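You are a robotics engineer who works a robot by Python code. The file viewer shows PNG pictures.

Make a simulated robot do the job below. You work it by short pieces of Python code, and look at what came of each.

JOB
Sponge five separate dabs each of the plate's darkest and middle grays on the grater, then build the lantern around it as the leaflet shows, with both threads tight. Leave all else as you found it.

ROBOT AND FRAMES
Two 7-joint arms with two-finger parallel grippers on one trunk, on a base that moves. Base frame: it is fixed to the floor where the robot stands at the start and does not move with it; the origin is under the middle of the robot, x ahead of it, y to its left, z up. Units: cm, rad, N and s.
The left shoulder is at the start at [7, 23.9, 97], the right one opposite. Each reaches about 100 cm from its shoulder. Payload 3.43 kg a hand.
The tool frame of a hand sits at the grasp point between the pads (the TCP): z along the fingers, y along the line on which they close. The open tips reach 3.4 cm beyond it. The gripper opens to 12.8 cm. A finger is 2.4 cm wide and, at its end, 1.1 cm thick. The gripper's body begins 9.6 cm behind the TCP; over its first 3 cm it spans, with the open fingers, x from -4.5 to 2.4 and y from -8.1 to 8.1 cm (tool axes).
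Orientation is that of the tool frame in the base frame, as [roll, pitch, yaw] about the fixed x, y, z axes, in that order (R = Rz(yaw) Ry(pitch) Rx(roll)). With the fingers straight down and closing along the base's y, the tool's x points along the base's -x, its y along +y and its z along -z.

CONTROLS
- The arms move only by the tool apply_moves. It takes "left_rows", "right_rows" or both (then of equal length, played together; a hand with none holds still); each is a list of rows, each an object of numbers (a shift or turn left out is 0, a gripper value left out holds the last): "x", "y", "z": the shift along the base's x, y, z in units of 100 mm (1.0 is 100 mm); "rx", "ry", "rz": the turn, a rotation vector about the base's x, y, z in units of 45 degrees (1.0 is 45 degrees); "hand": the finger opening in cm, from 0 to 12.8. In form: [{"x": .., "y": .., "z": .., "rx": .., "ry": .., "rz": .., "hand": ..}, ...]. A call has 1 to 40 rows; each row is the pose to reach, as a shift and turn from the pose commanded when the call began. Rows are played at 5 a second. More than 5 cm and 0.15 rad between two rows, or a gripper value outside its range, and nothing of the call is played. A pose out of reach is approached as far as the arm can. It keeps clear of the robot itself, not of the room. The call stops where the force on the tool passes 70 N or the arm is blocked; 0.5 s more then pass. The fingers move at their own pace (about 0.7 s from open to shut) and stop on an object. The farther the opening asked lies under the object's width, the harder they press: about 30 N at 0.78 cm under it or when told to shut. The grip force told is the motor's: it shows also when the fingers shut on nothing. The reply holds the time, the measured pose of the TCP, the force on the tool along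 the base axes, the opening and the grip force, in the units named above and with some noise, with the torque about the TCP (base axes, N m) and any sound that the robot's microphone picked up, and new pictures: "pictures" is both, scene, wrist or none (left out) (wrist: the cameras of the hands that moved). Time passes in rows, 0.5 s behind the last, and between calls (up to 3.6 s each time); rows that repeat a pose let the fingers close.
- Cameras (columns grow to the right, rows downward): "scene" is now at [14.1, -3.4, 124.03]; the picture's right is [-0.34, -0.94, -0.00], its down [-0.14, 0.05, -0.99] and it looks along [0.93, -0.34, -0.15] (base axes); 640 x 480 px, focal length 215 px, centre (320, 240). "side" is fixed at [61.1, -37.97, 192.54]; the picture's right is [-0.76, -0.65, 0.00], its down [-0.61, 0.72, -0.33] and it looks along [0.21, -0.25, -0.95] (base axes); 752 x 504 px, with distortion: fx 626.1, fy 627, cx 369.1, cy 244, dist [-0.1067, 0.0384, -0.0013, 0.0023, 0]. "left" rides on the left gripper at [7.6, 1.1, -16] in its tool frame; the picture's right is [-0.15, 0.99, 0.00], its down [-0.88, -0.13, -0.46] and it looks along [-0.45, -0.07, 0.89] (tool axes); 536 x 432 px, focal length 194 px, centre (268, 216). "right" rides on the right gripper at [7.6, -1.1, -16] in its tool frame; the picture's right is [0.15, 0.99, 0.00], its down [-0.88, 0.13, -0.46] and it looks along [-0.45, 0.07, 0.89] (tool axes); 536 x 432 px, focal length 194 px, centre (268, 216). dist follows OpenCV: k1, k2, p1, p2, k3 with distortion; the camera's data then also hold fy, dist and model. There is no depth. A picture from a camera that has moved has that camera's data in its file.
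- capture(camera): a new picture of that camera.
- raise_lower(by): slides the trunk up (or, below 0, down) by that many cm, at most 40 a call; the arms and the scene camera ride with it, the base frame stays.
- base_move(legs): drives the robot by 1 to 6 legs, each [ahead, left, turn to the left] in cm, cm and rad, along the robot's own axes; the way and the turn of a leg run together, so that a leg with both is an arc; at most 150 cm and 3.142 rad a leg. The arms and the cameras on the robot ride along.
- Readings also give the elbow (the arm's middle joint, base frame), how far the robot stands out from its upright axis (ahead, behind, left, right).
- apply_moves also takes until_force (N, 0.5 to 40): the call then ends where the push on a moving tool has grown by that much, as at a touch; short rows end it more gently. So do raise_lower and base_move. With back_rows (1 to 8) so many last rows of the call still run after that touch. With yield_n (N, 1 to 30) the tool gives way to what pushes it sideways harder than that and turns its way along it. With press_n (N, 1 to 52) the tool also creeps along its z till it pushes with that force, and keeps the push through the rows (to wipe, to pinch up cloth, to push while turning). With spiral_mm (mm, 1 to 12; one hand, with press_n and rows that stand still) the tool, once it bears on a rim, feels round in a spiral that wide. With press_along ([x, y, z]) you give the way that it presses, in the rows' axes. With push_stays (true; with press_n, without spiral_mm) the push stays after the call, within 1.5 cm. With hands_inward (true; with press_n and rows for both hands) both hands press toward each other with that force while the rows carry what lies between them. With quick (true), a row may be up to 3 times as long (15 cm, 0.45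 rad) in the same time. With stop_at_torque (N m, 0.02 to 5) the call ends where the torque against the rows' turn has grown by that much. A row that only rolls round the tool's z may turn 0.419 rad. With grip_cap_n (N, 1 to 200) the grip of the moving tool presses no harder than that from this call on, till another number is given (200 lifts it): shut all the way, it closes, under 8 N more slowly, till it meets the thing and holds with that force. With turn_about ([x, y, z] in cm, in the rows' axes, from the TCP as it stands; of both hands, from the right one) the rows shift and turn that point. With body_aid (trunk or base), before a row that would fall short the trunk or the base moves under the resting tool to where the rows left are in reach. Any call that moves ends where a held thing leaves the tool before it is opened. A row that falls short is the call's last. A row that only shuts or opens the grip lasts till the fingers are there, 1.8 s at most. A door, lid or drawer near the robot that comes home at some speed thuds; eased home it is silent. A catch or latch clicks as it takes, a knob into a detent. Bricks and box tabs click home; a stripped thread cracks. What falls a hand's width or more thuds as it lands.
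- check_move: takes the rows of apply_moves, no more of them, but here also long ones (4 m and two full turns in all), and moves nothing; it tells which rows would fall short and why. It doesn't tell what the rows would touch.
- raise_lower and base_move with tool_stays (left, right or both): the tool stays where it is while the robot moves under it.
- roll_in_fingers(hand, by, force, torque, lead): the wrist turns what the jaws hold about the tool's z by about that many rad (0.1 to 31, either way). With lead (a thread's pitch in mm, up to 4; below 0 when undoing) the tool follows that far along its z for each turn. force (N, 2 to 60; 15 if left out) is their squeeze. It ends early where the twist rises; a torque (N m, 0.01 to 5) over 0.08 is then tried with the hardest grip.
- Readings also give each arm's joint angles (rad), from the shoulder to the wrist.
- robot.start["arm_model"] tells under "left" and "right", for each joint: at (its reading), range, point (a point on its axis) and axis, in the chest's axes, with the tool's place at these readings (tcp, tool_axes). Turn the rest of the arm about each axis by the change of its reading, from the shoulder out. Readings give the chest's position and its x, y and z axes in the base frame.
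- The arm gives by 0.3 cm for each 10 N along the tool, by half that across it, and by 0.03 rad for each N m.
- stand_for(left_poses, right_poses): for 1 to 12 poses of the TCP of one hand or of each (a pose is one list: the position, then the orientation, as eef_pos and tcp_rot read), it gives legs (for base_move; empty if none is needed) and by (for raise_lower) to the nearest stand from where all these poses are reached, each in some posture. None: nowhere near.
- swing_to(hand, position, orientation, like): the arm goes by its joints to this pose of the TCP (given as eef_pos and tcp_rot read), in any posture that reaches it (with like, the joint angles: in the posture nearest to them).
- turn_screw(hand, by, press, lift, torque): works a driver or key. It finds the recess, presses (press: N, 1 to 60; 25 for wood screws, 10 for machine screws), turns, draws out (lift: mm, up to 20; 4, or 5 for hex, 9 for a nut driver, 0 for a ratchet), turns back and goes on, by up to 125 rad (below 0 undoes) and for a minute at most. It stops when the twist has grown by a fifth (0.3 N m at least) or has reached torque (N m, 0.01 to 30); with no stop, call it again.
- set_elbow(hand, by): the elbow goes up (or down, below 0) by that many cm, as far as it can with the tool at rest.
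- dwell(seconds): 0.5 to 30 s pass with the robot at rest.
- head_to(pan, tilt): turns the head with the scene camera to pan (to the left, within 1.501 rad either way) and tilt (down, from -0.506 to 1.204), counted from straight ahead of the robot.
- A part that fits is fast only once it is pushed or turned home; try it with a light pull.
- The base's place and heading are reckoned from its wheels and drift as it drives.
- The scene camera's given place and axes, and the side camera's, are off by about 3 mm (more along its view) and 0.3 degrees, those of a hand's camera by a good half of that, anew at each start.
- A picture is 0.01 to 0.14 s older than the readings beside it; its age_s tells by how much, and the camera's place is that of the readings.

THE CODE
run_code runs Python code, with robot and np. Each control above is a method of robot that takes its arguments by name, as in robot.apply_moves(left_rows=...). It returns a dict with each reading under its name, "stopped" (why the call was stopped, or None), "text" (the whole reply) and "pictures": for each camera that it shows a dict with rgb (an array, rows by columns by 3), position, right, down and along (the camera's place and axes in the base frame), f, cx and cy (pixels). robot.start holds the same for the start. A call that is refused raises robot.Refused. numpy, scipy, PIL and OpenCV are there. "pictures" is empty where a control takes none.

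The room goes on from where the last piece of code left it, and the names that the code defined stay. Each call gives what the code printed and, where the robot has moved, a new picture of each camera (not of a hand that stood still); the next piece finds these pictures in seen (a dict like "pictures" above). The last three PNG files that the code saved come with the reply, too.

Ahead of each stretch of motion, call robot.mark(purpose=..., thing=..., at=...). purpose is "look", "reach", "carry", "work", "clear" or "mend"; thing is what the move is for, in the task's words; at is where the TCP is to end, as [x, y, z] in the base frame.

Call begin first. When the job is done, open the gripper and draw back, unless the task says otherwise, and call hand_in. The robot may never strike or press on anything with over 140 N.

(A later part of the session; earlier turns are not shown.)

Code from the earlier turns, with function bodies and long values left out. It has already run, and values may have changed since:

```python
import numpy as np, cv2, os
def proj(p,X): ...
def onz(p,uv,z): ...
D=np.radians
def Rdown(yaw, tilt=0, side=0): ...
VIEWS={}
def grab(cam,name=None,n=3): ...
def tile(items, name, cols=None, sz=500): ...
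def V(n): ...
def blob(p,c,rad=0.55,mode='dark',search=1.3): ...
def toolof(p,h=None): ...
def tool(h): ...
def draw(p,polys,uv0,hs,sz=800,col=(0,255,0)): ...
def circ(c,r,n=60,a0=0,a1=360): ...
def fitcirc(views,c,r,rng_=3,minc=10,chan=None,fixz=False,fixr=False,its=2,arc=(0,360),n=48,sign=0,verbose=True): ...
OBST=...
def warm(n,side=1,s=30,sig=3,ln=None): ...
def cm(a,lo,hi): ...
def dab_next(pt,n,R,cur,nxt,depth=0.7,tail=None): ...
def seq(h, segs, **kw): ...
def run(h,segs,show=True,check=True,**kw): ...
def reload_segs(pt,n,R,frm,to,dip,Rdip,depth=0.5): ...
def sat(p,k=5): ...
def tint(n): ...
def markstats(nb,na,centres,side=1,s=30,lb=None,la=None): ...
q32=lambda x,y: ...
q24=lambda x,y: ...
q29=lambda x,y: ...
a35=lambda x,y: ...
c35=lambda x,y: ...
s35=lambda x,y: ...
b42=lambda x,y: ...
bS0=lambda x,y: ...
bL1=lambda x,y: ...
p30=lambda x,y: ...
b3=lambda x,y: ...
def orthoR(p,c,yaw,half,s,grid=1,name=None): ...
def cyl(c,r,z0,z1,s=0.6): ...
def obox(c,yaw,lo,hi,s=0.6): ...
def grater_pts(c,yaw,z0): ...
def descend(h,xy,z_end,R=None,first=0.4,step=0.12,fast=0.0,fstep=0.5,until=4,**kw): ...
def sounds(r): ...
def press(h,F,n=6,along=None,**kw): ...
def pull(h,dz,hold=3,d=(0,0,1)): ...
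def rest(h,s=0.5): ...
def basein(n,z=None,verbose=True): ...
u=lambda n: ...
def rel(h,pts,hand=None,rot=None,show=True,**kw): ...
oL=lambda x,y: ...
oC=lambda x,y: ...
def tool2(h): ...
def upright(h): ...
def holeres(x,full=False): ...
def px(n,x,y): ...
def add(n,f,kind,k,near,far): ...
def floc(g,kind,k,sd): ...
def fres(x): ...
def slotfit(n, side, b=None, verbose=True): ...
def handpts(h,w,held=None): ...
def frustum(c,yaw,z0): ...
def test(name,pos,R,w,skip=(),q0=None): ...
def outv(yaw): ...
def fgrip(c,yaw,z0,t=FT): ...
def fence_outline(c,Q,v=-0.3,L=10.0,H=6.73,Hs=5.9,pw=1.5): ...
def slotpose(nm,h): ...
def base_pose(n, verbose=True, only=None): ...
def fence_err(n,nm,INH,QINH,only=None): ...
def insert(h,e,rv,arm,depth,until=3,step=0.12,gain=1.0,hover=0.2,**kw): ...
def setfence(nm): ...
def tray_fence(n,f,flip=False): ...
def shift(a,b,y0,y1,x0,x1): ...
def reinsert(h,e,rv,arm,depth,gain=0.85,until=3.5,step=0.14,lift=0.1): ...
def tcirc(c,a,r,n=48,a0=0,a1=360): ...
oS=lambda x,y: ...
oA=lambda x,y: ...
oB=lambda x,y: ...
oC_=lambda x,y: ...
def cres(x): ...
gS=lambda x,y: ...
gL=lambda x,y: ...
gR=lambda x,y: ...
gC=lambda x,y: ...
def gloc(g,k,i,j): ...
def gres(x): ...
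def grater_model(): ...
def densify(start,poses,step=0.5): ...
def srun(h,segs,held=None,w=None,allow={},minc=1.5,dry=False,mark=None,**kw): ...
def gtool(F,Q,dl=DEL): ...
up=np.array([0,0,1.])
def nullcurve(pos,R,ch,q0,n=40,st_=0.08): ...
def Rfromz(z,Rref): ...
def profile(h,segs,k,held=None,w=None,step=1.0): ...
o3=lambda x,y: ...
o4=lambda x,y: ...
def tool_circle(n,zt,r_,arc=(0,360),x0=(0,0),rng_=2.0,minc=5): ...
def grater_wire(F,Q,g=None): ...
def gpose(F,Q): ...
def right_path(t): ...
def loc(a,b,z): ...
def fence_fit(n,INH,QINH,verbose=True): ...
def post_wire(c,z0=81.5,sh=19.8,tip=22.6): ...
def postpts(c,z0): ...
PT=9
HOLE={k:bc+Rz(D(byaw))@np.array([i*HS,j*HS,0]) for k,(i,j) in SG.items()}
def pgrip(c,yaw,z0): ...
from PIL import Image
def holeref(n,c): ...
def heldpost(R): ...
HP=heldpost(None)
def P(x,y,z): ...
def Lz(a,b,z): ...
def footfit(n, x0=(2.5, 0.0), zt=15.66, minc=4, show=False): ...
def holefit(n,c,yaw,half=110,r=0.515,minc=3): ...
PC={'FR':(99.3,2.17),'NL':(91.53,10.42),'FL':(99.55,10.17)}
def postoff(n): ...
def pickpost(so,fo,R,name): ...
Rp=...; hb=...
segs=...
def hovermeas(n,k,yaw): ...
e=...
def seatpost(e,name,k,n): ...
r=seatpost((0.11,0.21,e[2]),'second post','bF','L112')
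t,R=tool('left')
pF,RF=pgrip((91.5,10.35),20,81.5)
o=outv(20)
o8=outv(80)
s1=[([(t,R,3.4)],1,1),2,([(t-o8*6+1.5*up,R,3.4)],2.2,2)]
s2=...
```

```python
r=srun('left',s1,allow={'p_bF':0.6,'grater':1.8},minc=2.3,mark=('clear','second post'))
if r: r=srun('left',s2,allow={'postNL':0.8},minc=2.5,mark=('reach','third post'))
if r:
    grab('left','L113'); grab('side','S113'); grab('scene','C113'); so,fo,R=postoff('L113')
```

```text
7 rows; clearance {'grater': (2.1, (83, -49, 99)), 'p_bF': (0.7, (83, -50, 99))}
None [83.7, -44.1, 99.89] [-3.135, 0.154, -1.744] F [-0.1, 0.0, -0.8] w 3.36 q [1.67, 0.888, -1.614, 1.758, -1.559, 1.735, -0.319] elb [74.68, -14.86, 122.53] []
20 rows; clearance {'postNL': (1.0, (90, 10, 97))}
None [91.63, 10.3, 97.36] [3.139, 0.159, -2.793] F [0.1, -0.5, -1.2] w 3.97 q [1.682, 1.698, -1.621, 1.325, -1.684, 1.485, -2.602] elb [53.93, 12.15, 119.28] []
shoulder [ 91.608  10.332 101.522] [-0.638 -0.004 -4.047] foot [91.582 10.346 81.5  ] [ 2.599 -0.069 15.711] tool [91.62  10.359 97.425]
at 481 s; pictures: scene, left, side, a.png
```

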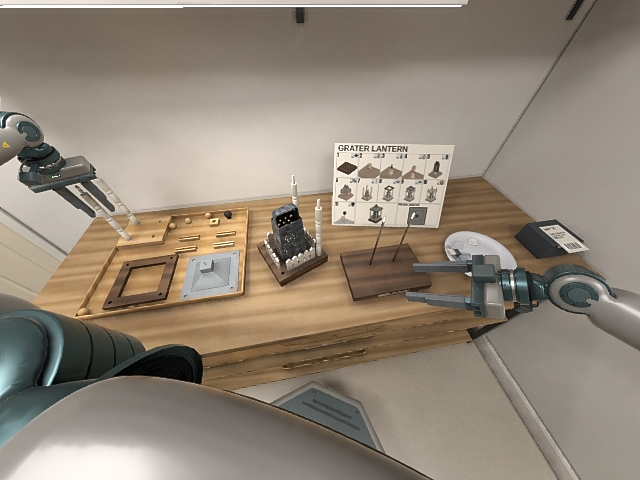

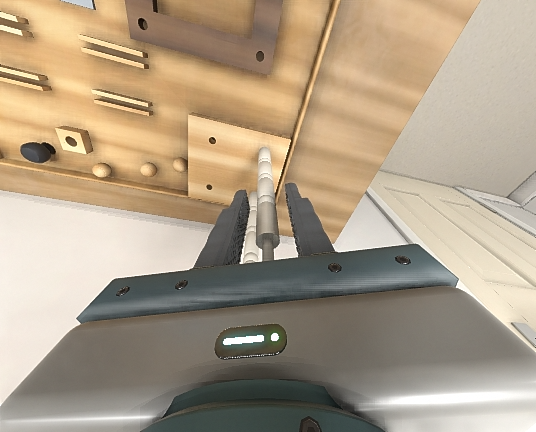

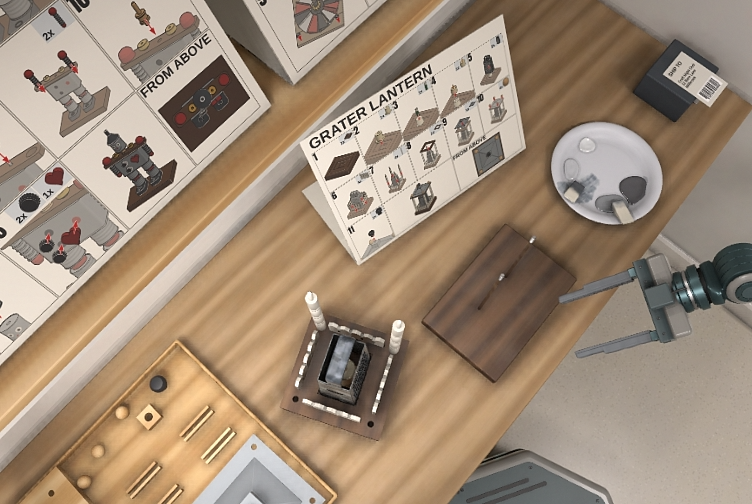

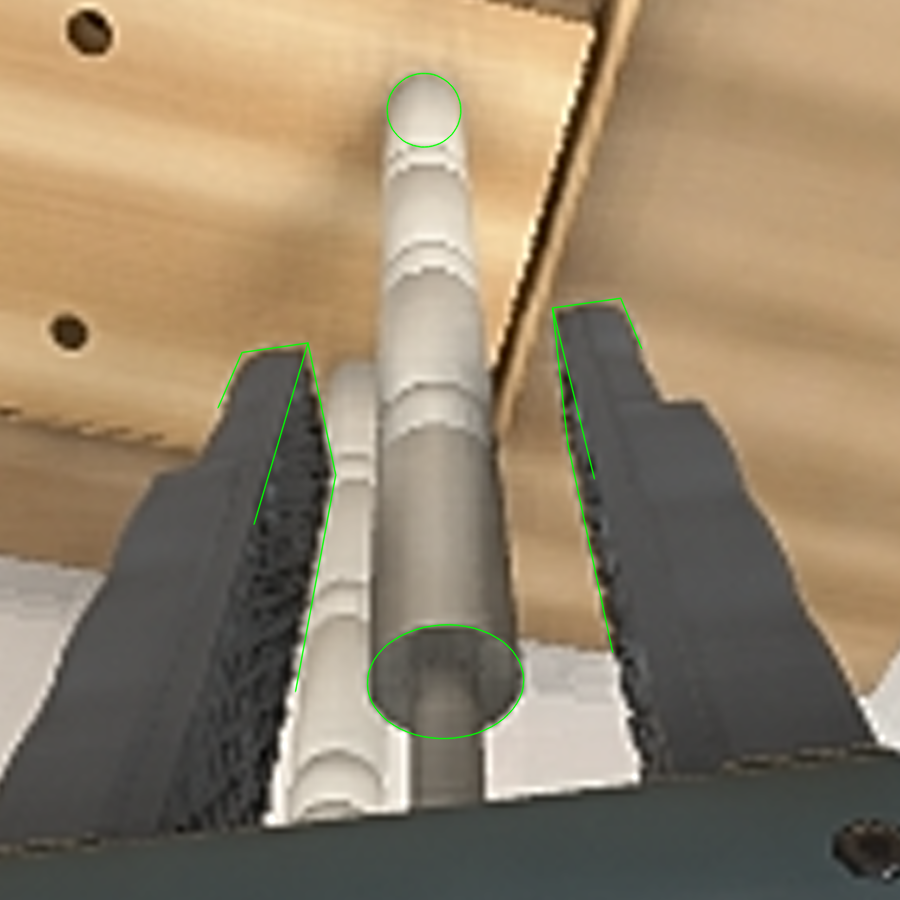

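```python
r=pickpost(so,fo,R,'third post')
if r:
    OBST.pop('postNL',None); grab('left','L114'); f=footfit('L114'); t,R=toolof(VIEWS['L114']); X=holefit('L114',(91.58,10.35,81.5),20); print(' hole',X,'e',X-(t+R@f),t)
    hb=HOLE['bL']+np.array([-0.08,0.08,0]); Rp=Rdown(-10,PT)
    segs=[([(P(88.5,2,102.8),Rdown(18,PT),None,4),(P(83,-20,103.8),Rdown(0,PT),None,8),(Lz(9,11,105.3),Rp,None,2),(P(hb[0],hb[1],105.2),Rp,None,1)],3.6,3),([(P(hb[0],hb[1],103.2),Rp)],1.2,1),1]
    for k in ('shelf','f_left','f_far','grater','p_bF','postFL','roof'): profile('left',segs,k,HP,1.7,step=3)
    srun('left',segs,HP,1.7,allow={'f_left':0.8,'f_far':0.8},minc=2.3,dry=True)
    test('bL',P(hb[0],hb[1],98.3),Rp,1.7)
```

```text
rows 6 None | pos [91.62, 10.29, 97.37] [3.14, 0.158, -2.79] F [0.8, -0.2, -0.4] M [-0.02, -0.07, 0.01] w 1.65 g 27.8 []
rows 6 None | pos [91.54, 10.27, 101.98] [3.138, 0.158, -2.794] F [-0.1, -0.8, 0.0] M [0.02, 0.01, -0.03] w 1.65 g 28.4 []
L114 foot in tool [ 2.64  -0.05  15.638] r 0.855 30
 hole [91.466 10.388 81.5  ] e [ 0.215  0.047 -4.801] [ 91.414  10.373 102.159]
shelf [5.4, 5.2, 5.0, 4.9, 4.8, 4.7, 4.6, 4.5, 4.5, 4.4, 4.3, 4.2, 4.2, 4.1, 4.1, 4.1, 4.2, 4.4, 4.6, 4.8, 5.0, 5.3, 5.6, 5.9, 6.2, 6.6, 6.9, 7.0, 7.4, 7.9, 7.9]
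f_left [47.3, 45.3, 43.9, 42.5, 41.1, 39.3, 37.5, 35.7, 33.9, 32.1, 30.3, 28.5, 26.8, 25.0, 23.2, 21.4, 19.6, 17.9, 16.1, 14.3, 12.6, 10.8, 9.1, 7.4, 5.7, 4.1, 2.0, 1.3, 1.3, 0.9, 0.9]
f_far [47.5, 45.5, 44.1, 42.7, 41.3, 39.6, 37.8, 36.1, 34.3, 32.5, 30.7, 28.9, 27.1, 25.3, 23.5, 21.8, 20.0, 18.2, 16.5, 14.7, 13.0, 11.3, 9.6, 7.9, 6.3, 4.7, 2.5, 1.4, 1.4, 1.0, 1.0]
grater [46.9, 44.6, 42.9, 41.2, 39.5, 37.8, 36.1, 34.4, 32.7, 31.0, 29.4, 27.8, 26.2, 24.6, 23.1, 21.7, 20.3, 19.0, 17.7, 16.6, 15.6, 14.2, 12.5, 10.8, 9.0, 7.2, 4.9, 3.8, 3.8, 3.7, 3.7]
p_bF [50.9, 48.6, 46.9, 45.2, 43.5, 41.8, 40.1, 38.4, 36.7, 35.0, 33.4, 31.8, 30.2, 28.6, 27.1, 25.6, 24.2, 22.7, 21.2, 19.8, 18.4, 17.0, 15.8, 14.7, 13.7, 12.8, 11.2, 10.2, 10.2, 9.5, 9.5]
postFL [5.8, 7.3, 8.3, 9.4, 10.6, 12.0, 13.4, 14.9, 15.8, 16.7, 17.8, 19.1, 20.4, 21.7, 23.2, 24.7, 26.3, 27.9, 29.5, 31.2, 32.9, 34.6, 36.4, 38.1, 39.9, 41.6, 43.8, 44.9, 44.6, 44.4, 44.4]
roof [23.2, 20.9, 19.2, 17.5, 15.9, 14.3, 12.8, 11.4, 10.1, 8.9, 8.0, 7.3, 7.1, 6.9, 6.7, 6.6, 6.5, 6.5, 6.5, 6.6, 6.8, 6.9, 7.1, 7.5, 8.1, 9.0, 10.4, 11.3, 10.6, 10.1, 10.1]
19 rows; clearance {'block': (3.1, (91, 10, 102)), 'base': (3.2, (78, -38, 103)), 'f_left': (0.9, (78, -38, 103)), 'f_far': (1.0, (78, -38, 103)), 'grater': (3.7, (78, -38, 103))}
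ok (dry)
bL e 31.85 q [ 0.49  0.2   0.33  2.27 -2.85  2.    2.99] marg 0.01 elb [ 57. -29.  84.] | best 0.26 {'f_left': (7.3, 0), 'grater': (3.0, 0), 'f_far': (7.4, 0), 'p_bF': (5.9, 0)}
at 484 s; pictures: scene, left, side
```

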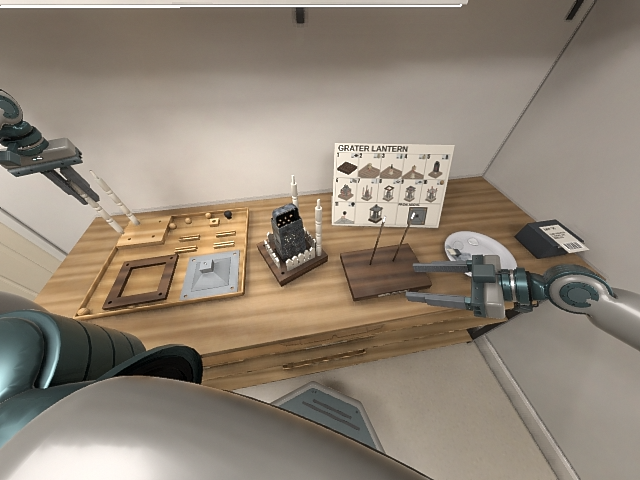

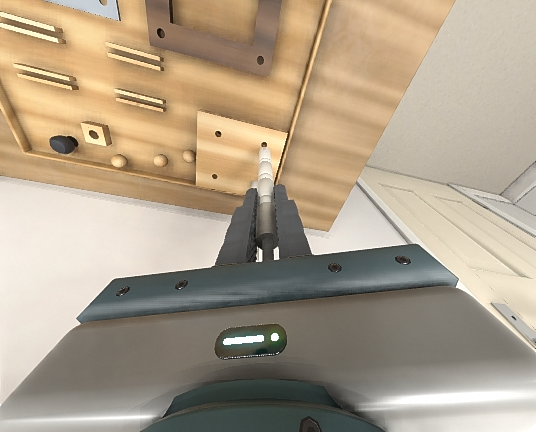

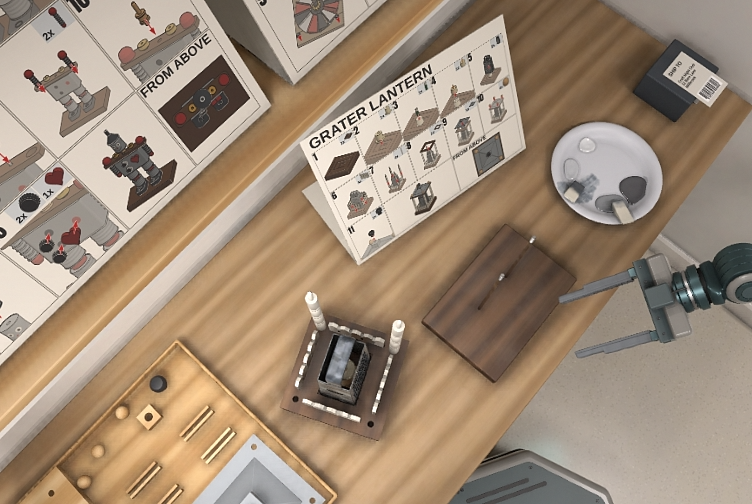

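```python
rows,_=seq('left',segs+[([(P(hb[0],hb[1],98.0),Rp)],2,1)]); c=robot.check_move(left_rows=rows)['text']; print(c)
if 'every row' in c:
    r=srun('left',segs,HP,1.7,allow={'f_left':0.8,'f_far':0.8},minc=2.3,mark=('carry','third post'))
    if r: grab('left','L115'); e=hovermeas('L115','bL',-10)
```

```text
every row is in reach
19 rows; clearance {'block': (3.1, (91, 10, 102)), 'base': (3.2, (78, -38, 103)), 'f_left': (0.9, (78, -38, 103)), 'f_far': (1.0, (78, -38, 103)), 'grater': (3.7, (78, -38, 103))}
None [77.87, -37.55, 103.2] [-3.141, 0.159, 2.968] F [0.0, -0.6, -0.7] w 1.65 q [1.738, 1.171, -1.571, 2.15, -1.59, 1.63, -1.78] elb [70.08, -3.38, 123.03] []
L115 base [ 74.152 -46.564  82.506  22.195] ['bL', 'bN'] res px 0.02
L115 foot in tool [ 2.6   -0.009 15.644] r 0.896 30
 blob [ 77.878 -37.685  82.52 ] hole [ 77.893 -37.689  82.52 ] foot [ 77.887 -37.6    87.355] e [ 0.006 -0.089 -4.835] axis [ 0.002 -0.001 -1.   ] tool [ 77.983 -37.598 103.213]
at 489 s; pictures: scene, left, side, a.png
```

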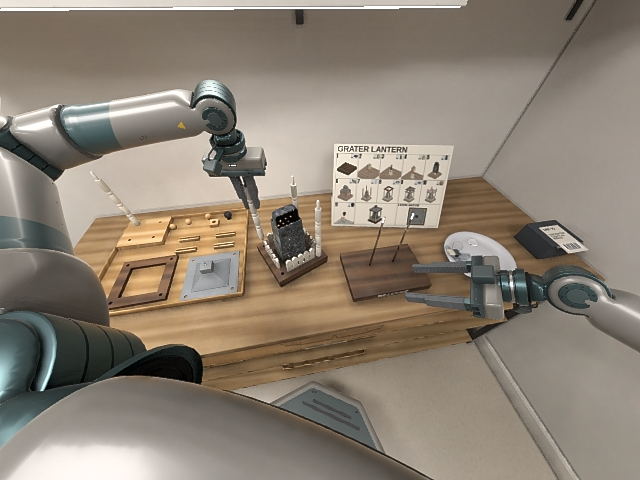

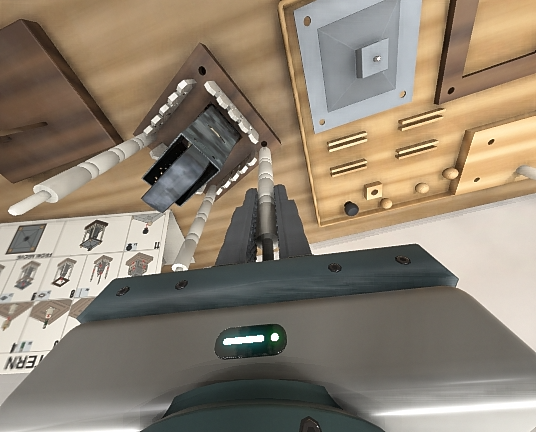

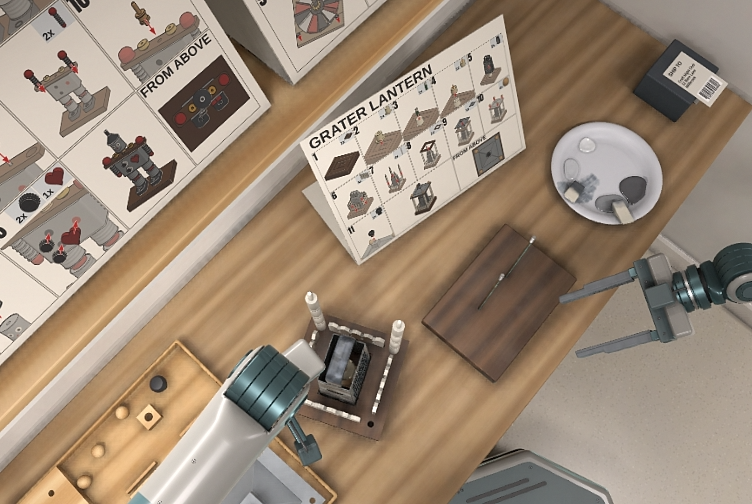

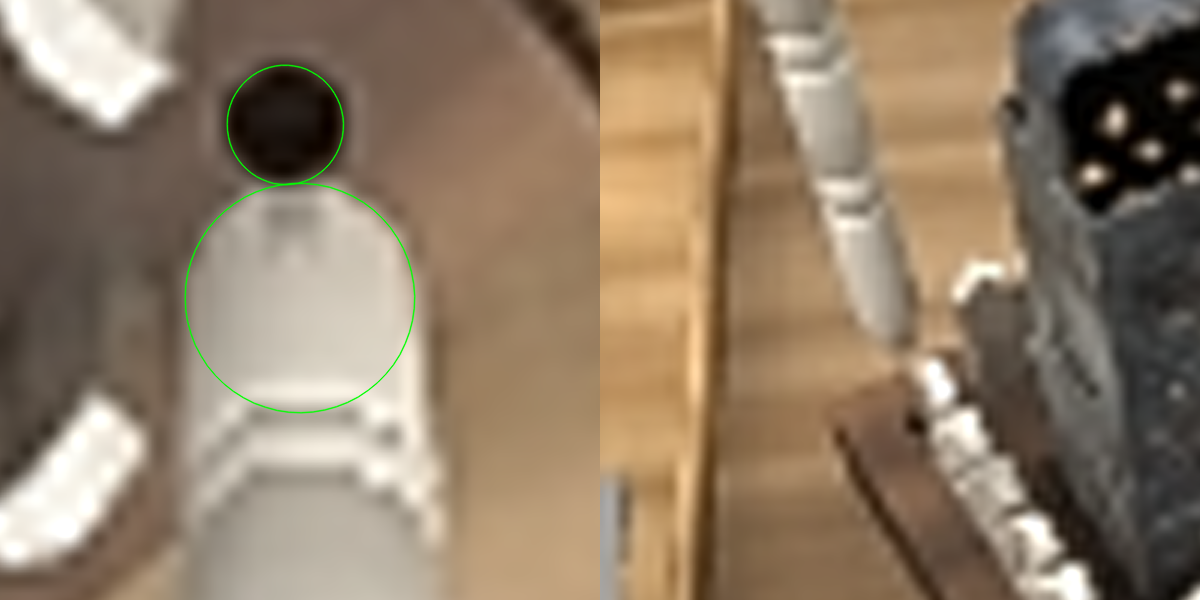

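```python
r=seatpost((0.0,-0.08,e[2]),'third post','bL','L116')
OBST['p_bL']=postpts((77.85,-37.66),82.52)
t,R=tool('left'); pF,RF=pgrip((99.55,10.12),20,81.5); o=outv(20); o8=outv(-10)
s1=[([(t,R,3.4)],1,1),2,([(t+o8*4.2+1.5*up,R,3.4)],2.2,2)]
s2=[([(P(73.5,-30,100.5),Rdown(-7,PT),3.4,3),(P(79,-6,99),Rdown(14,PT),4,8),(pF+o*11+0.3*up,RF,4,3),(pF+o*4,RF,4,1),(pF,RF,4)],4,4),1]
for k in ('p_bL','grater','shelf','postFL'): profile('left',s1+s2,k,None,None,step=3)
srun('left',s1+s2,allow={'p_bL':0.6,'postFL':0.8,'grater':1.8},minc=2.3,dry=True)
```

```text
rows 15 stopped in row 15 (left hand): the force | pos [77.79, -37.7, 98.31] [-3.141, 0.159, 2.968] F [-1.2, 1.0, 0.9] M [0.02, -0.02, -0.02] w 1.65 g 28.3 []
[ 77.776 -37.728  98.335] went down 4.88 stopped in row 15 (left hand): the force on the tool changed by as much as was asked; the commanded pose now lies on the row's line, as far along as the tool got
L116 foot in tool [ 2.579 -0.016 15.647] r 0.901 26
p_bL [0.7, 0.7, 0.7, 0.7, 0.8, 1.6, 2.1, 2.0, 2.2, 3.7, 5.1, 5.6, 6.2, 7.4, 8.8, 10.4, 12.0, 13.7, 15.3, 17.0, 18.5, 20.2, 21.8, 23.5, 25.1, 26.8, 28.5, 30.1, 31.8, 33.5, 35.1, 36.7, 37.9, 39.2, 41.2, 42.6, 43.3, 43.3]
grater [2.1, 2.1, 2.1, 1.9, 1.8, 1.9, 1.9, 2.9, 4.9, 7.8, 9.7, 11.4, 12.5, 13.8, 15.1, 16.5, 18.0, 19.6, 21.2, 22.9, 24.6, 26.4, 28.1, 29.9, 31.6, 33.3, 35.0, 36.8, 38.5, 40.2, 41.8, 43.4, 44.6, 46.0, 48.0, 49.4, 50.1, 50.1]
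shelf [11.4, 11.4, 11.4, 11.6, 12.2, 12.8, 13.2, 13.2, 13.2, 13.1, 13.0, 12.9, 12.7, 12.6, 12.4, 12.0, 11.6, 11.3, 11.0, 10.7, 10.3, 10.0, 9.7, 9.4, 9.2, 9.2, 9.2, 9.4, 9.6, 9.7, 9.9, 10.0, 10.1, 10.2, 10.3, 10.3, 10.3, 10.3]
postFL [43.8, 43.8, 43.8, 44.0, 44.4, 44.9, 45.1, 44.3, 42.7, 40.3, 38.6, 36.9, 35.2, 33.5, 31.9, 30.3, 28.8, 27.4, 26.0, 24.7, 23.3, 22.0, 20.7, 19.4, 18.1, 16.8, 15.3, 13.8, 12.2, 10.7, 8.9, 7.2, 5.5, 3.7, 1.4, 1.1, 1.1, 1.1]
26 rows; clearance {'grater': (1.8, (76, -37, 99)), 'p_bL': (0.7, (78, -38, 98)), 'postFL': (1.1, (100, 10, 97)), 'wall': (3.0, (100, 10, 97))}
ok (dry)
at 493 s; pictures: scene, left, side, a.png
```

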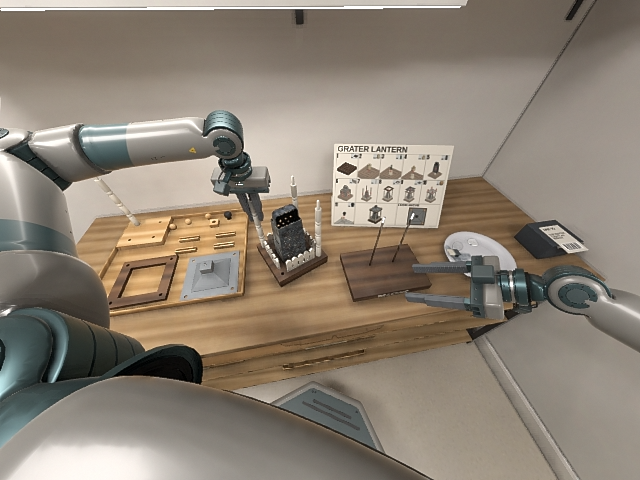

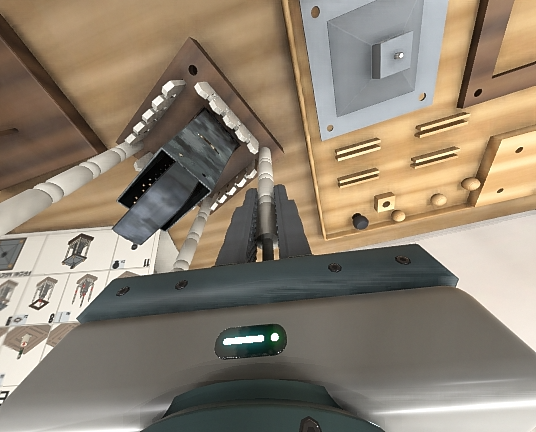

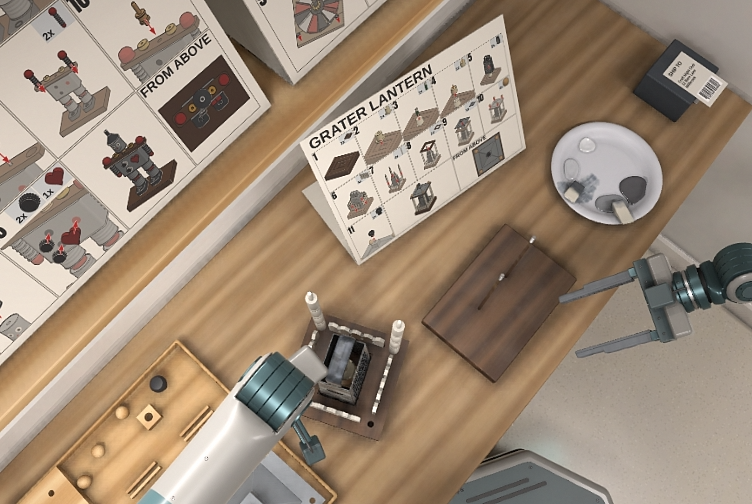

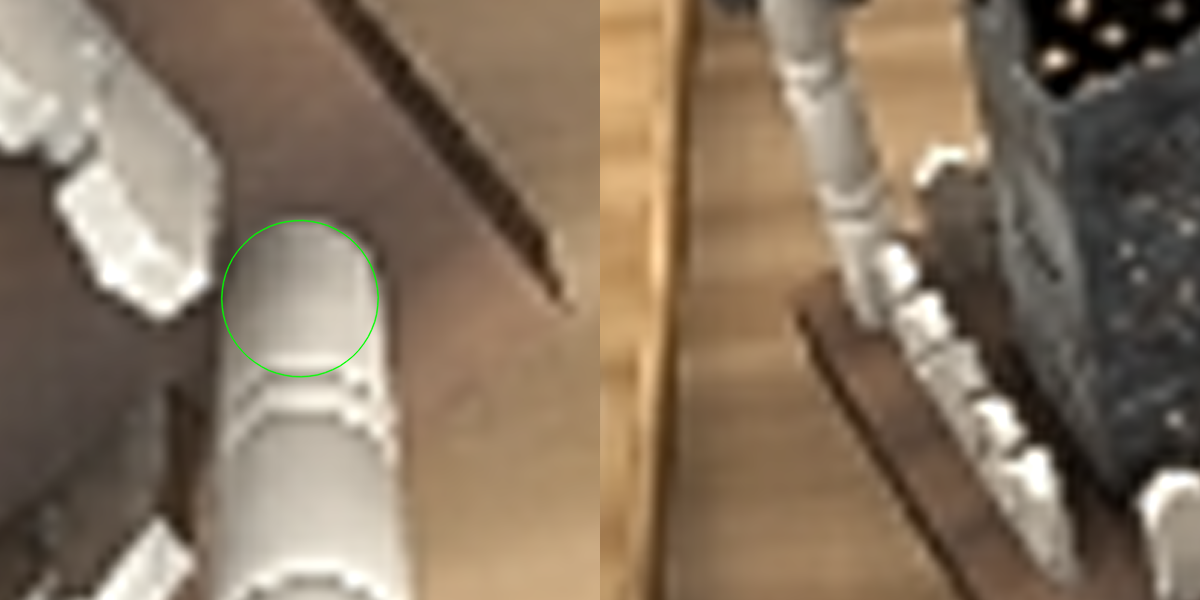

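```python
s1=[([(t,R,3.4)],1,1),2,([(t-o8*5+1.5*up,R,3.4)],2.2,2)]
s2=[([(P(84,-31,100.3),Rdown(-7,PT),3.4,3),(P(85,-6,99),Rdown(14,PT),4,8),(pF+o*11+0.3*up,RF,4,3),(pF+o*4,RF,4,1),(pF,RF,4)],4,4),1]
for k in ('p_bL','p_bF','grater','shelf','postFL'): profile('left',s1+s2,k,None,None,step=3)
r=srun('left',s1,allow={'p_bL':0.6,'grater':1.9},minc=2.3,mark=('clear','third post'))
if r: r=srun('left',s2,allow={'postFL':0.8,'p_bL':2},minc=2.5,mark=('reach','fourth post'))
if r:
    grab('left','L117'); grab('side','S117'); grab('scene','C117'); so,fo,R=postoff('L117')
```

```text
p_bL [0.7, 0.7, 0.7, 0.7, 0.9, 2.1, 2.8, 2.5, 2.4, 3.2, 4.1, 4.2, 4.7, 5.7, 7.0, 8.5, 10.1, 11.8, 13.5, 15.2, 17.0, 18.8, 20.6, 22.4, 24.3, 26.1, 28.0, 29.8, 31.7, 33.5, 35.2, 36.8, 38.1, 39.4, 41.3, 42.6, 43.3, 43.3]
p_bF [5.8, 5.8, 5.8, 5.5, 5.2, 5.2, 5.3, 5.9, 7.3, 9.8, 11.4, 13.2, 14.9, 16.7, 18.4, 20.2, 21.9, 23.6, 25.4, 27.1, 28.9, 30.7, 32.4, 34.2, 36.0, 37.8, 39.5, 41.3, 43.0, 44.8, 46.3, 47.9, 48.8, 49.8, 51.4, 52.4, 53.0, 53.0]
grater [2.1, 2.1, 2.1, 2.6, 4.0, 5.4, 6.2, 6.7, 7.7, 9.7, 10.4, 11.3, 12.3, 13.5, 14.8, 16.3, 17.7, 19.3, 20.9, 22.5, 24.2, 25.9, 27.6, 29.4, 31.2, 33.0, 34.8, 36.7, 38.5, 40.2, 41.9, 43.6, 44.8, 46.1, 48.0, 49.4, 50.1, 50.1]
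shelf [11.4, 11.4, 11.4, 10.7, 9.4, 8.4, 7.9, 7.8, 7.7, 7.5, 7.5, 7.4, 7.5, 7.6, 7.7, 7.8, 7.9, 8.0, 8.1, 8.2, 8.3, 8.4, 8.5, 8.6, 8.8, 8.9, 9.1, 9.3, 9.5, 9.7, 9.9, 10.0, 10.1, 10.2, 10.3, 10.3, 10.3, 10.3]
postFL [43.8, 43.8, 43.8, 43.6, 43.4, 43.2, 43.1, 42.2, 40.4, 37.6, 35.8, 33.9, 32.2, 30.4, 28.7, 27.0, 25.4, 23.8, 22.3, 20.9, 19.5, 18.2, 17.0, 15.9, 14.8, 13.9, 13.0, 12.1, 11.0, 9.9, 8.4, 6.9, 5.2, 3.5, 1.4, 1.1, 1.1, 1.1]
7 rows; clearance {'grater': (2.1, (78, -38, 98)), 'p_bL': (0.7, (78, -38, 98))}
None [82.74, -38.6, 99.9] [-3.141, 0.158, 2.968] F [-0.7, -0.4, 0.0] w 3.4 q [1.653, 1.133, -1.574, 2.0, -1.662, 1.569, -1.89] elb [70.92, -4.69, 121.73] []
19 rows; clearance {'p_bL': (2.5, (83, -35, 100)), 'postFL': (1.1, (100, 10, 97)), 'wall': (3.0, (100, 10, 97))}
None [99.61, 10.16, 97.22] [3.14, 0.157, -2.792] F [-0.6, -0.3, 0.0] w 3.89 q [1.56, 1.468, -1.532, 0.927, -1.649, 1.443, -2.772] elb [61.85, 6.2, 119.91] []
shoulder [ 99.852  10.099 101.242] [-0.832 -0.193 -4.016] foot [99.559 10.024 81.5  ] [ 2.595 -0.203 15.428] tool [99.609 10.225 97.145]
at 500 s; pictures: scene, left, side, a.png
```

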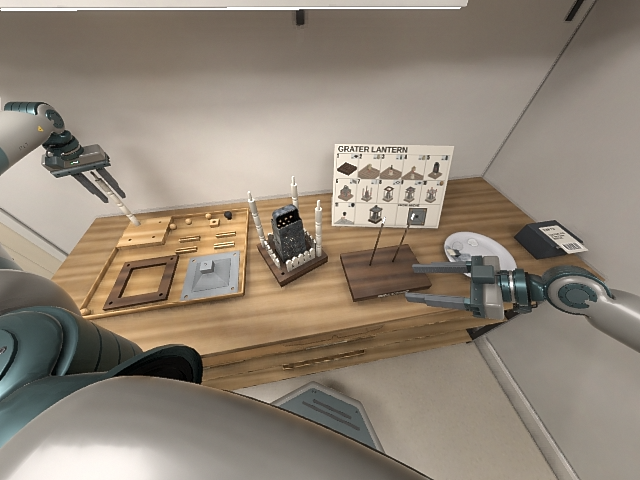

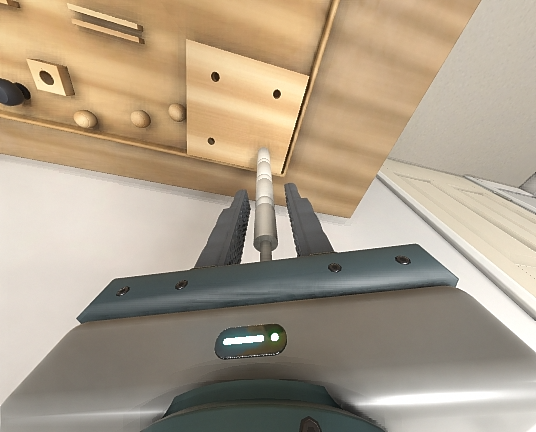

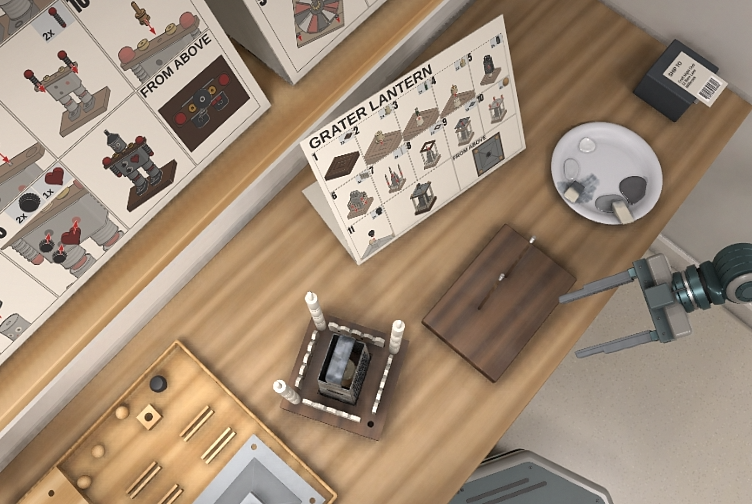

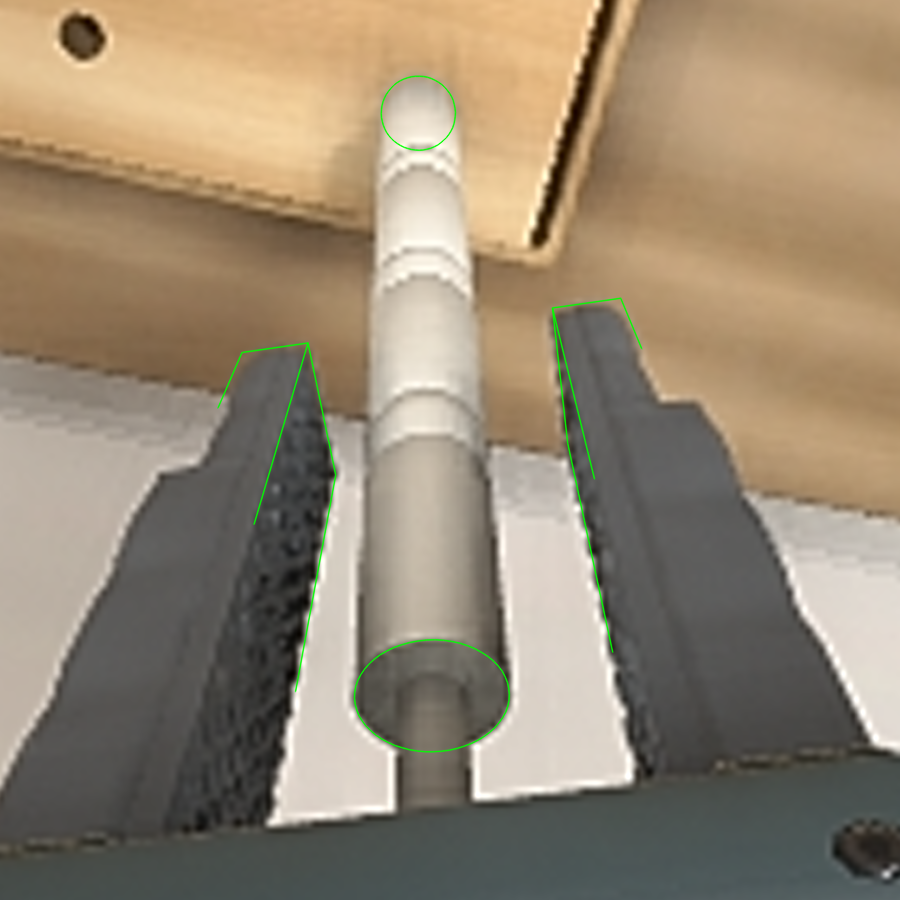

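```python
r=pickpost(so,fo,R,'fourth post')
if r:
    OBST.pop('postFL',None); grab('left','L118'); f=footfit('L118'); t,R=toolof(VIEWS['L118']); X=holefit('L118',(99.6,10.05,81.5),20); print(' hole',X,'e',X-(t+R@f),t)
    hb=HOLE['bN']+np.array([0,0.0,0])
    for yw in (22,35,45):
        Rp=Rdown(yw,PT)
        segs=[([(P(92,3,103.2),Rdown(20,PT),None,4),(P(77,-12,107.5),Rdown(20+(yw-20)*.5,PT),None,8),(P(66.3,-32,107.5),Rp,None,5),(P(hb[0],hb[1],106.3),Rp,None,1)],3.6,3),([(P(hb[0],hb[1],103.2),Rp)],1.4,1),1]
        srun('left',segs,HP,1.7,allow={'f_left':0.8,'f_near':0.8},minc=2.3,dry=True)
        rows,_=seq('left',segs+[([(P(hb[0],hb[1],98.0),Rp)],2,1)]); print(yw,robot.check_move(left_rows=rows)['text'])
    for k in ('shelf','f_left','f_near','grater','p_bL','roof'): profile('left',segs,k,HP,1.7,step=3)
```

```text
rows 6 None | pos [99.67, 10.18, 97.08] [-3.141, 0.157, -2.792] F [0.0, 1.0, -0.1] M [0.03, 0.02, -0.04] w 1.67 g 26.6 []
rows 6 None | pos [99.61, 10.16, 101.9] [-3.141, 0.159, -2.792] F [-0.4, 0.4, -0.7] M [-0.03, 0.01, -0.01] w 1.67 g 26.4 []
L118 foot in tool [ 2.718 -0.218 15.626] r 0.898 16
 hole [99.494 10.026 81.5  ] e [ 0.056  0.225 -4.616] [ 99.546  10.067 101.975]
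25 rows; clearance {'shelf': (1.9, (83, -6, 106)), 'wall': (3.3, (99, 10, 102)), 'block': (2.9, (99, 10, 102)), 'roof': (3.6, (73, -20, 108)), 'f_left': (1.0, (65, -43, 103)), 'base': (3.2, (65, -43, 103)), 'grater': (3.7, (65, -43, 104)), 'f_near': (1.0, (65, -43, 103))}
NOT RUN: {'shelf': (1.9, 48)} every row is in reach 32.8
22 every row is in reach
25 rows; clearance {'shelf': (1.8, (83, -6, 106)), 'wall': (3.3, (99, 10, 102)), 'block': (2.9, (99, 10, 102)), 'roof': (3.6, (73, -20, 108)), 'f_left': (0.9, (65, -43, 103)), 'base': (3.2, (65, -43, 103)), 'grater': (3.7, (65, -43, 103)), 'f_near': (0.9, (65, -43, 103))}
NOT RUN: {'shelf': (1.8, 49)} every row is in reach 32.0
35 every row is in reach
25 rows; clearance {'shelf': (1.7, (83, -6, 106)), 'wall': (3.3, (99, 10, 102)), 'block': (2.9, (99, 10, 102)), 'roof': (3.6, (73, -20, 108)), 'f_left': (0.9, (65, -43, 103)), 'base': (3.2, (65, -43, 103)), 'grater': (3.7, (65, -43, 105)), 'f_near': (0.9, (65, -43, 103))}
NOT RUN: {'shelf': (1.7, 49)} every row is in reach 31.5
45 every row is in reach
shelf [5.5, 5.2, 5.0, 4.8, 4.6, 4.3, 4.0, 3.7, 3.4, 3.1, 2.7, 2.4, 2.0, 1.7, 2.0, 2.8, 3.7, 4.6, 5.5, 6.4, 7.2, 8.1, 8.8, 9.6, 10.3, 11.1, 11.8, 12.6, 13.3, 14.0, 14.6, 15.1, 15.4, 15.8, 16.0, 16.2, 16.5, 16.6, 16.7, 16.9, 17.1, 17.1]
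f_left [50.1, 48.3, 47.1, 45.8, 44.6, 43.3, 41.7, 40.2, 38.7, 37.2, 35.8, 34.3, 32.9, 31.5, 30.1, 28.7, 27.3, 26.0, 24.6, 23.2, 21.8, 20.4, 19.1, 17.7, 16.5, 15.3, 14.2, 13.1, 12.0, 10.9, 9.6, 8.4, 7.0, 5.6, 4.1, 2.7, 1.6, 1.8, 1.4, 1.3, 0.9, 0.9]
f_near [59.5, 57.7, 56.3, 54.9, 53.6, 52.2, 51.0, 49.7, 48.3, 46.7, 45.1, 43.6, 42.0, 40.4, 38.9, 37.3, 35.7, 34.2, 32.6, 30.9, 29.3, 27.7, 26.0, 24.4, 22.7, 21.1, 19.5, 17.9, 16.3, 14.7, 13.1, 11.5, 9.8, 8.1, 6.4, 4.8, 2.7, 1.8, 1.3, 1.3, 0.9, 0.9]
grater [50.1, 48.1, 46.6, 45.0, 43.6, 42.1, 40.7, 39.3, 38.0, 36.7, 35.4, 34.1, 32.9, 31.7, 30.6, 29.4, 28.2, 27.1, 26.0, 24.8, 23.7, 22.6, 21.5, 20.5, 19.1, 17.7, 16.3, 15.0, 13.8, 12.7, 11.4, 10.2, 8.9, 7.7, 6.5, 5.3, 4.1, 3.9, 3.8, 3.7, 3.7, 3.7]
p_bL [42.9, 40.8, 39.2, 37.7, 36.2, 34.7, 33.3, 31.9, 30.6, 29.2, 27.9, 26.7, 25.5, 24.3, 23.2, 22.1, 20.9, 19.9, 18.8, 17.8, 16.8, 15.9, 15.1, 14.3, 13.7, 13.1, 12.2, 11.5, 10.8, 10.3, 9.7, 9.3, 8.9, 8.8, 8.8, 9.1, 10.0, 10.5, 10.5, 10.5, 10.5, 10.5]
roof [27.4, 25.3, 23.7, 22.1, 20.5, 18.9, 17.4, 16.0, 14.6, 13.3, 12.1, 11.0, 10.2, 9.5, 9.1, 9.0, 9.1, 8.8, 7.4, 6.2, 5.2, 4.7, 3.9, 3.6, 3.8, 4.6, 5.3, 6.2, 7.5, 8.9, 9.9, 10.2, 10.8, 11.6, 12.5, 13.6, 15.2, 16.1, 15.6, 15.1, 14.7, 14.7]
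at 503 s; pictures: scene, left, side
```

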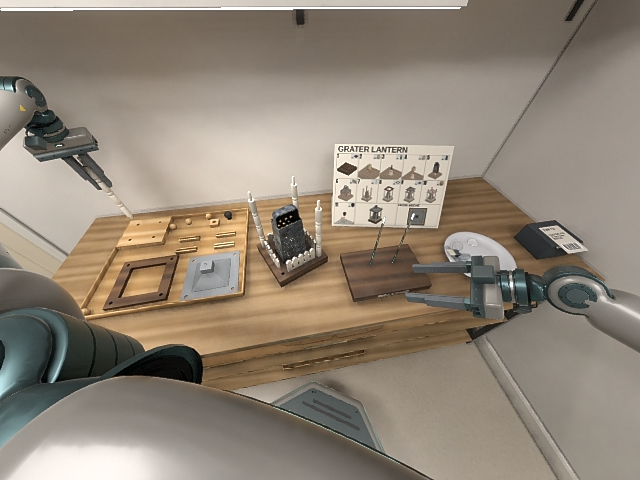

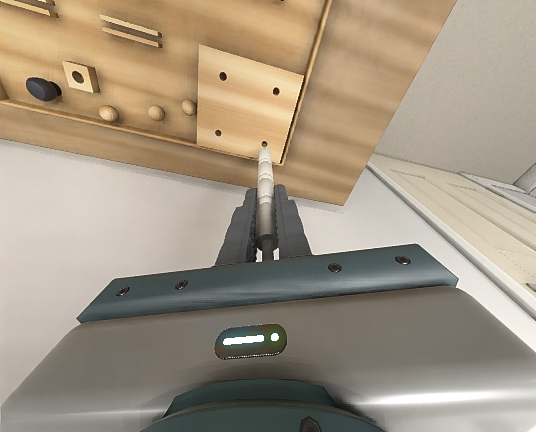

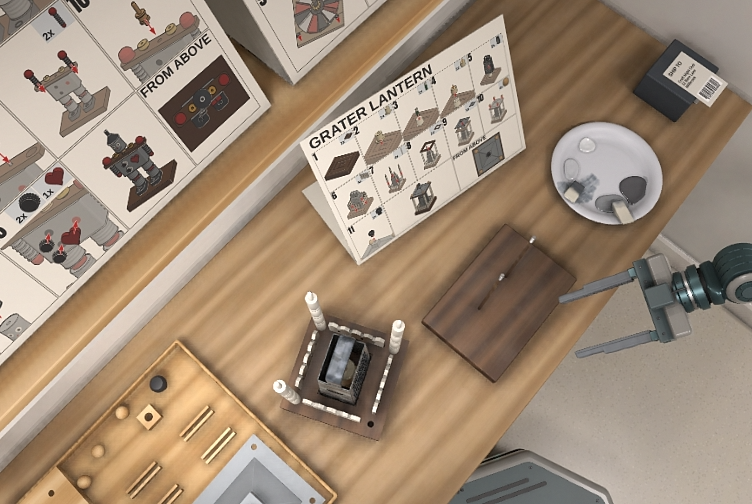

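```python
Rp=Rdown(22,PT)
segs=[([(P(92,5,102.6),Rdown(20,PT),None,4),(P(79,-5,104),Rdown(20,PT),None,4),(P(71,-17,108),Rdown(21,PT),None,5),(P(66.0,-32,107.5),Rp,None,5),(P(hb[0],hb[1],106.5),Rp,None,1)],3.6,3),([(P(hb[0],hb[1],103.1),Rp)],1.4,1),1]
r=srun('left',segs,HP,1.7,allow={'f_left':0.8,'f_near':0.8},minc=2.7,mark=('carry','fourth post'))
if r: grab('left','L119'); e=hovermeas('L119','bN',22)
```

```text
25 rows; clearance {'wall': (3.3, (99, 10, 102)), 'block': (2.9, (99, 10, 102)), 'f_left': (1.0, (65, -43, 103)), 'base': (3.1, (65, -43, 103)), 'grater': (3.7, (65, -43, 104)), 'f_near': (1.0, (65, -43, 103))}
None [65.33, -42.72, 103.21] [-3.141, 0.156, -2.764] F [0.2, 0.8, -0.2] w 1.67 q [1.696, 0.939, -1.485, 2.409, -1.492, 1.756, -0.737] elb [73.89, -12.21, 123.89] []
L119 base [ 74.178 -46.694  82.52   22.15 ] ['bN'] res px 0.0
L119 foot in tool [ 2.579 -0.011 15.647] r 0.903 30
 blob [ 65.303 -42.954  82.52 ] hole [ 65.331 -42.943  82.52 ] foot [ 65.356 -43.008  87.342] e [-0.025  0.065 -4.822] axis [ 0.001 -0.003 -1.   ] tool [ 65.426 -42.92  103.2  ]
at 509 s; pictures: scene, left, side, a.png
```

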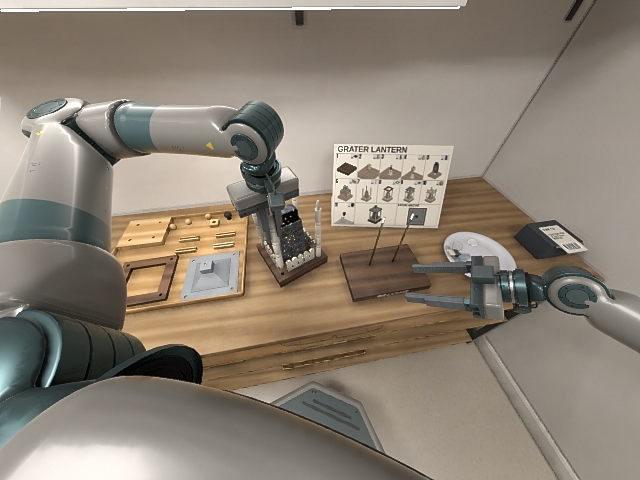

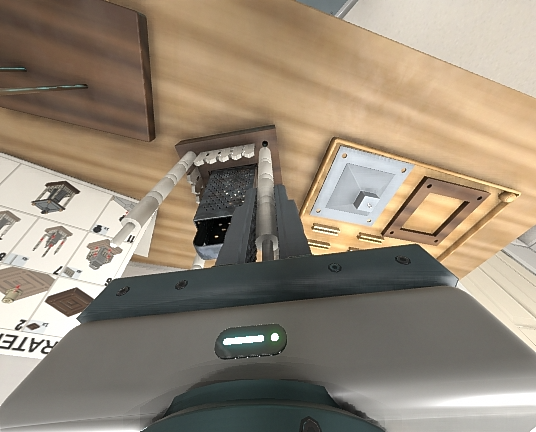

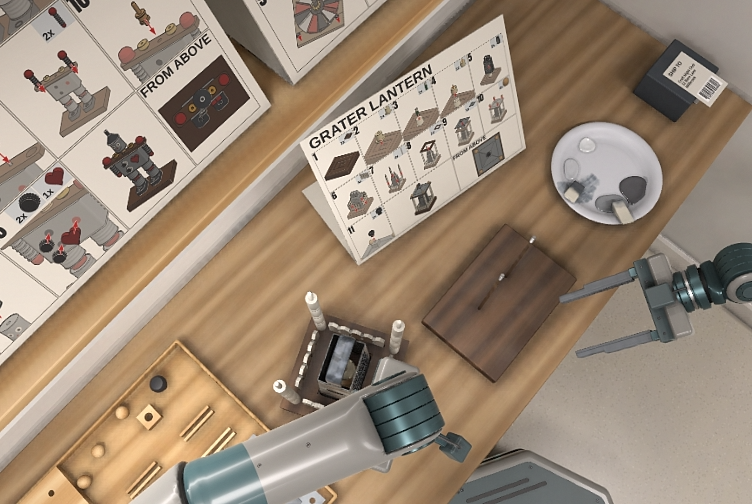

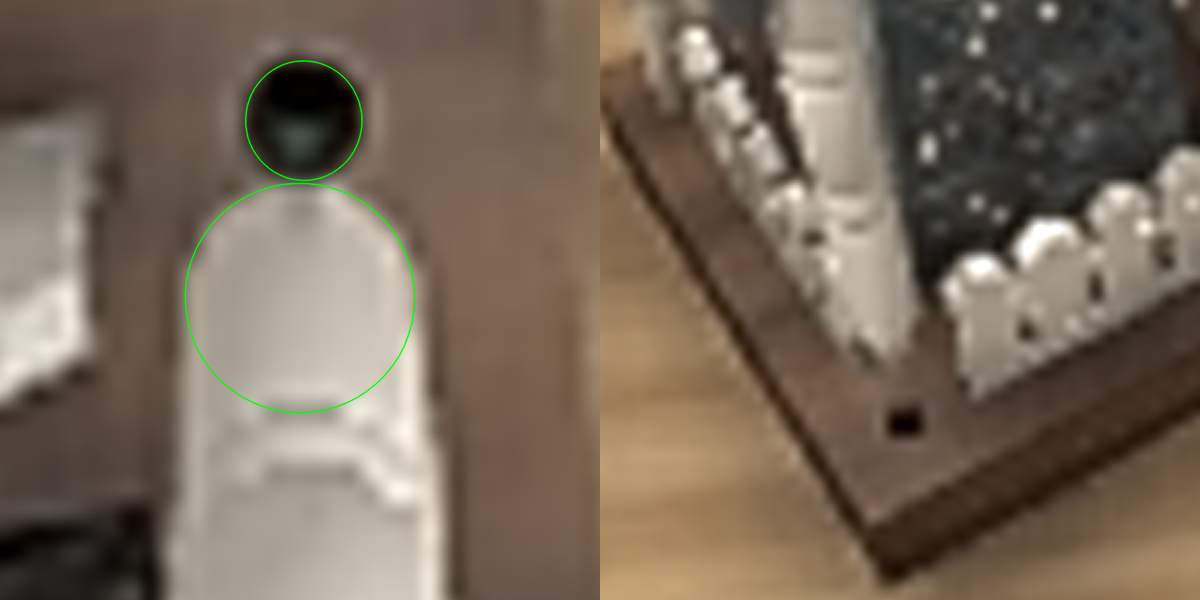

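```python
r=seatpost((-0.02,0.06,e[2]),'fourth post','bN','L120')
OBST['p_bN']=postpts((65.25,-42.85),82.52)
print(sorted(VIEWS.keys()))
```

```text
rows 15 stopped in row 15 (left hand): the force | pos [65.27, -42.75, 98.09] [-3.141, 0.158, -2.765] F [0.2, 0.6, 0.0] M [0.01, -0.03, 0.0] w 1.67 g 26.5 []
[ 65.281 -42.774  98.145] went down 5.06 stopped in row 15 (left hand): the force on the tool changed by as much as was asked; the commanded pose now lies on the row's line, as far along as the tool got
L120 foot in tool [ 2.559 -0.009 15.651] r 0.896 30
['C0', 'C1', 'C10', 'C100', 'C102', 'C103', 'C104', 'C105', 'C108', 'C109', 'C113', 'C117', 'C18', 'C2', 'C20', 'C22', 'C23', 'C3', 'C30', 'C32', 'C35', 'C36', 'C39', 'C46', 'C47', 'C50', 'C53', 'C55', 'C57', 'C60', 'C62', 'C66', 'C68', 'C69', 'C7', 'C72', 'C74', 'C79', 'C8', 'C81', 'C82', 'C83', 'C84', 'C85', 'C86', 'C88', 'C9', 'C96', 'L0', 'L1', 'L100', 'L101', 'L102', 'L103', 'L104', 'L105', 'L106', 'L107', 'L108', 'L109', 'L11', 'L110', 'L111', 'L112', 'L113', 'L114', 'L115', 'L116', 'L117', 'L118', 'L119', 'L12', 'L120', 'L13', 'L14', 'L15', 'L16', 'L17', 'L2', 'L26', 'L27', 'L29', 'L3', 'L30', 'L38', 'L39', 'L4', 'L40', 'L41', 'L42', 'L45', 'L46', 'L47', 'L48', 'L49', 'L5', 'L50', 'L51', 'L52', 'L53', 'L54', 'L55', 'L56', 'L57', 'L58', 'L59', 'L60', 'L61', 'L62', 'L63', 'L64', 'L65', 'L66', 'L67', 'L68', 'L69', 'L70', 'L71', 'L72', 'L73', 'L74', 'L75', 'L76', 'L77', 'L78', 'L79', 'L80', 'L81', 'L82', 'L83', 'L84', 'L85', 'L86', 'L87', 'L88', 'L9', 'L90', 'L91', 'L92', 'L93', 'L94', 'L95', 'L96', 'L97', 'L98', 'L99', 'R0', 'R1', 'R10', 'R11', 'R12', 'R13', 'R14', 'R15', 'R16', 'R17', 'R18', 'R19', 'R2', 'R20', 'R21', 'R22', 'R23', 'R24', 'R25', 'R26', 'R27', 'R28', 'R29', 'R3', 'R30', 'R31', 'R32', 'R33', 'R34',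 'R35', 'R36', 'R37', 'R38', 'R39', 'R4', 'R40', 'R41', 'R42', 'R43', 'R44', 'R46', 'R47', 'R5', 'R57', 'R58', 'R59', 'R6', 'R60', 'R62', 'R63', 'R64', 'R65', 'R66', 'R68', 'R69', 'R7', 'R74', 'R79', 'R8', 'R81', 'R82', 'R83', 'R85', 'R86', 'R88', 'R9', 'R96', 'S0', 'S100', 'S103', 'S109', 'S11', 'S113', 'S117', 'S12', 'S13', 'S14', 'S15', 'S16', 'S17', 'S19', 'S26', 'S27', 'S29', 'S3', 'S30', 'S35', 'S36', 'S37', 'S38', 'S39', 'S40', 'S41', 'S46', 'S49', 'S50', 'S53', 'S55', 'S57', 'S6', 'S60', 'S62', 'S66', 'S68', 'S69', 'S7', 'S71', 'S72', 'S74', 'S79', 'S8', 'S81', 'S82', 'S83', 'S85', 'S86', 'S88', 'S89', 'S9', 'S90', 'S93', 'S96', 'tmp']
at 514 s; pictures: scene, left, side, a.png
```

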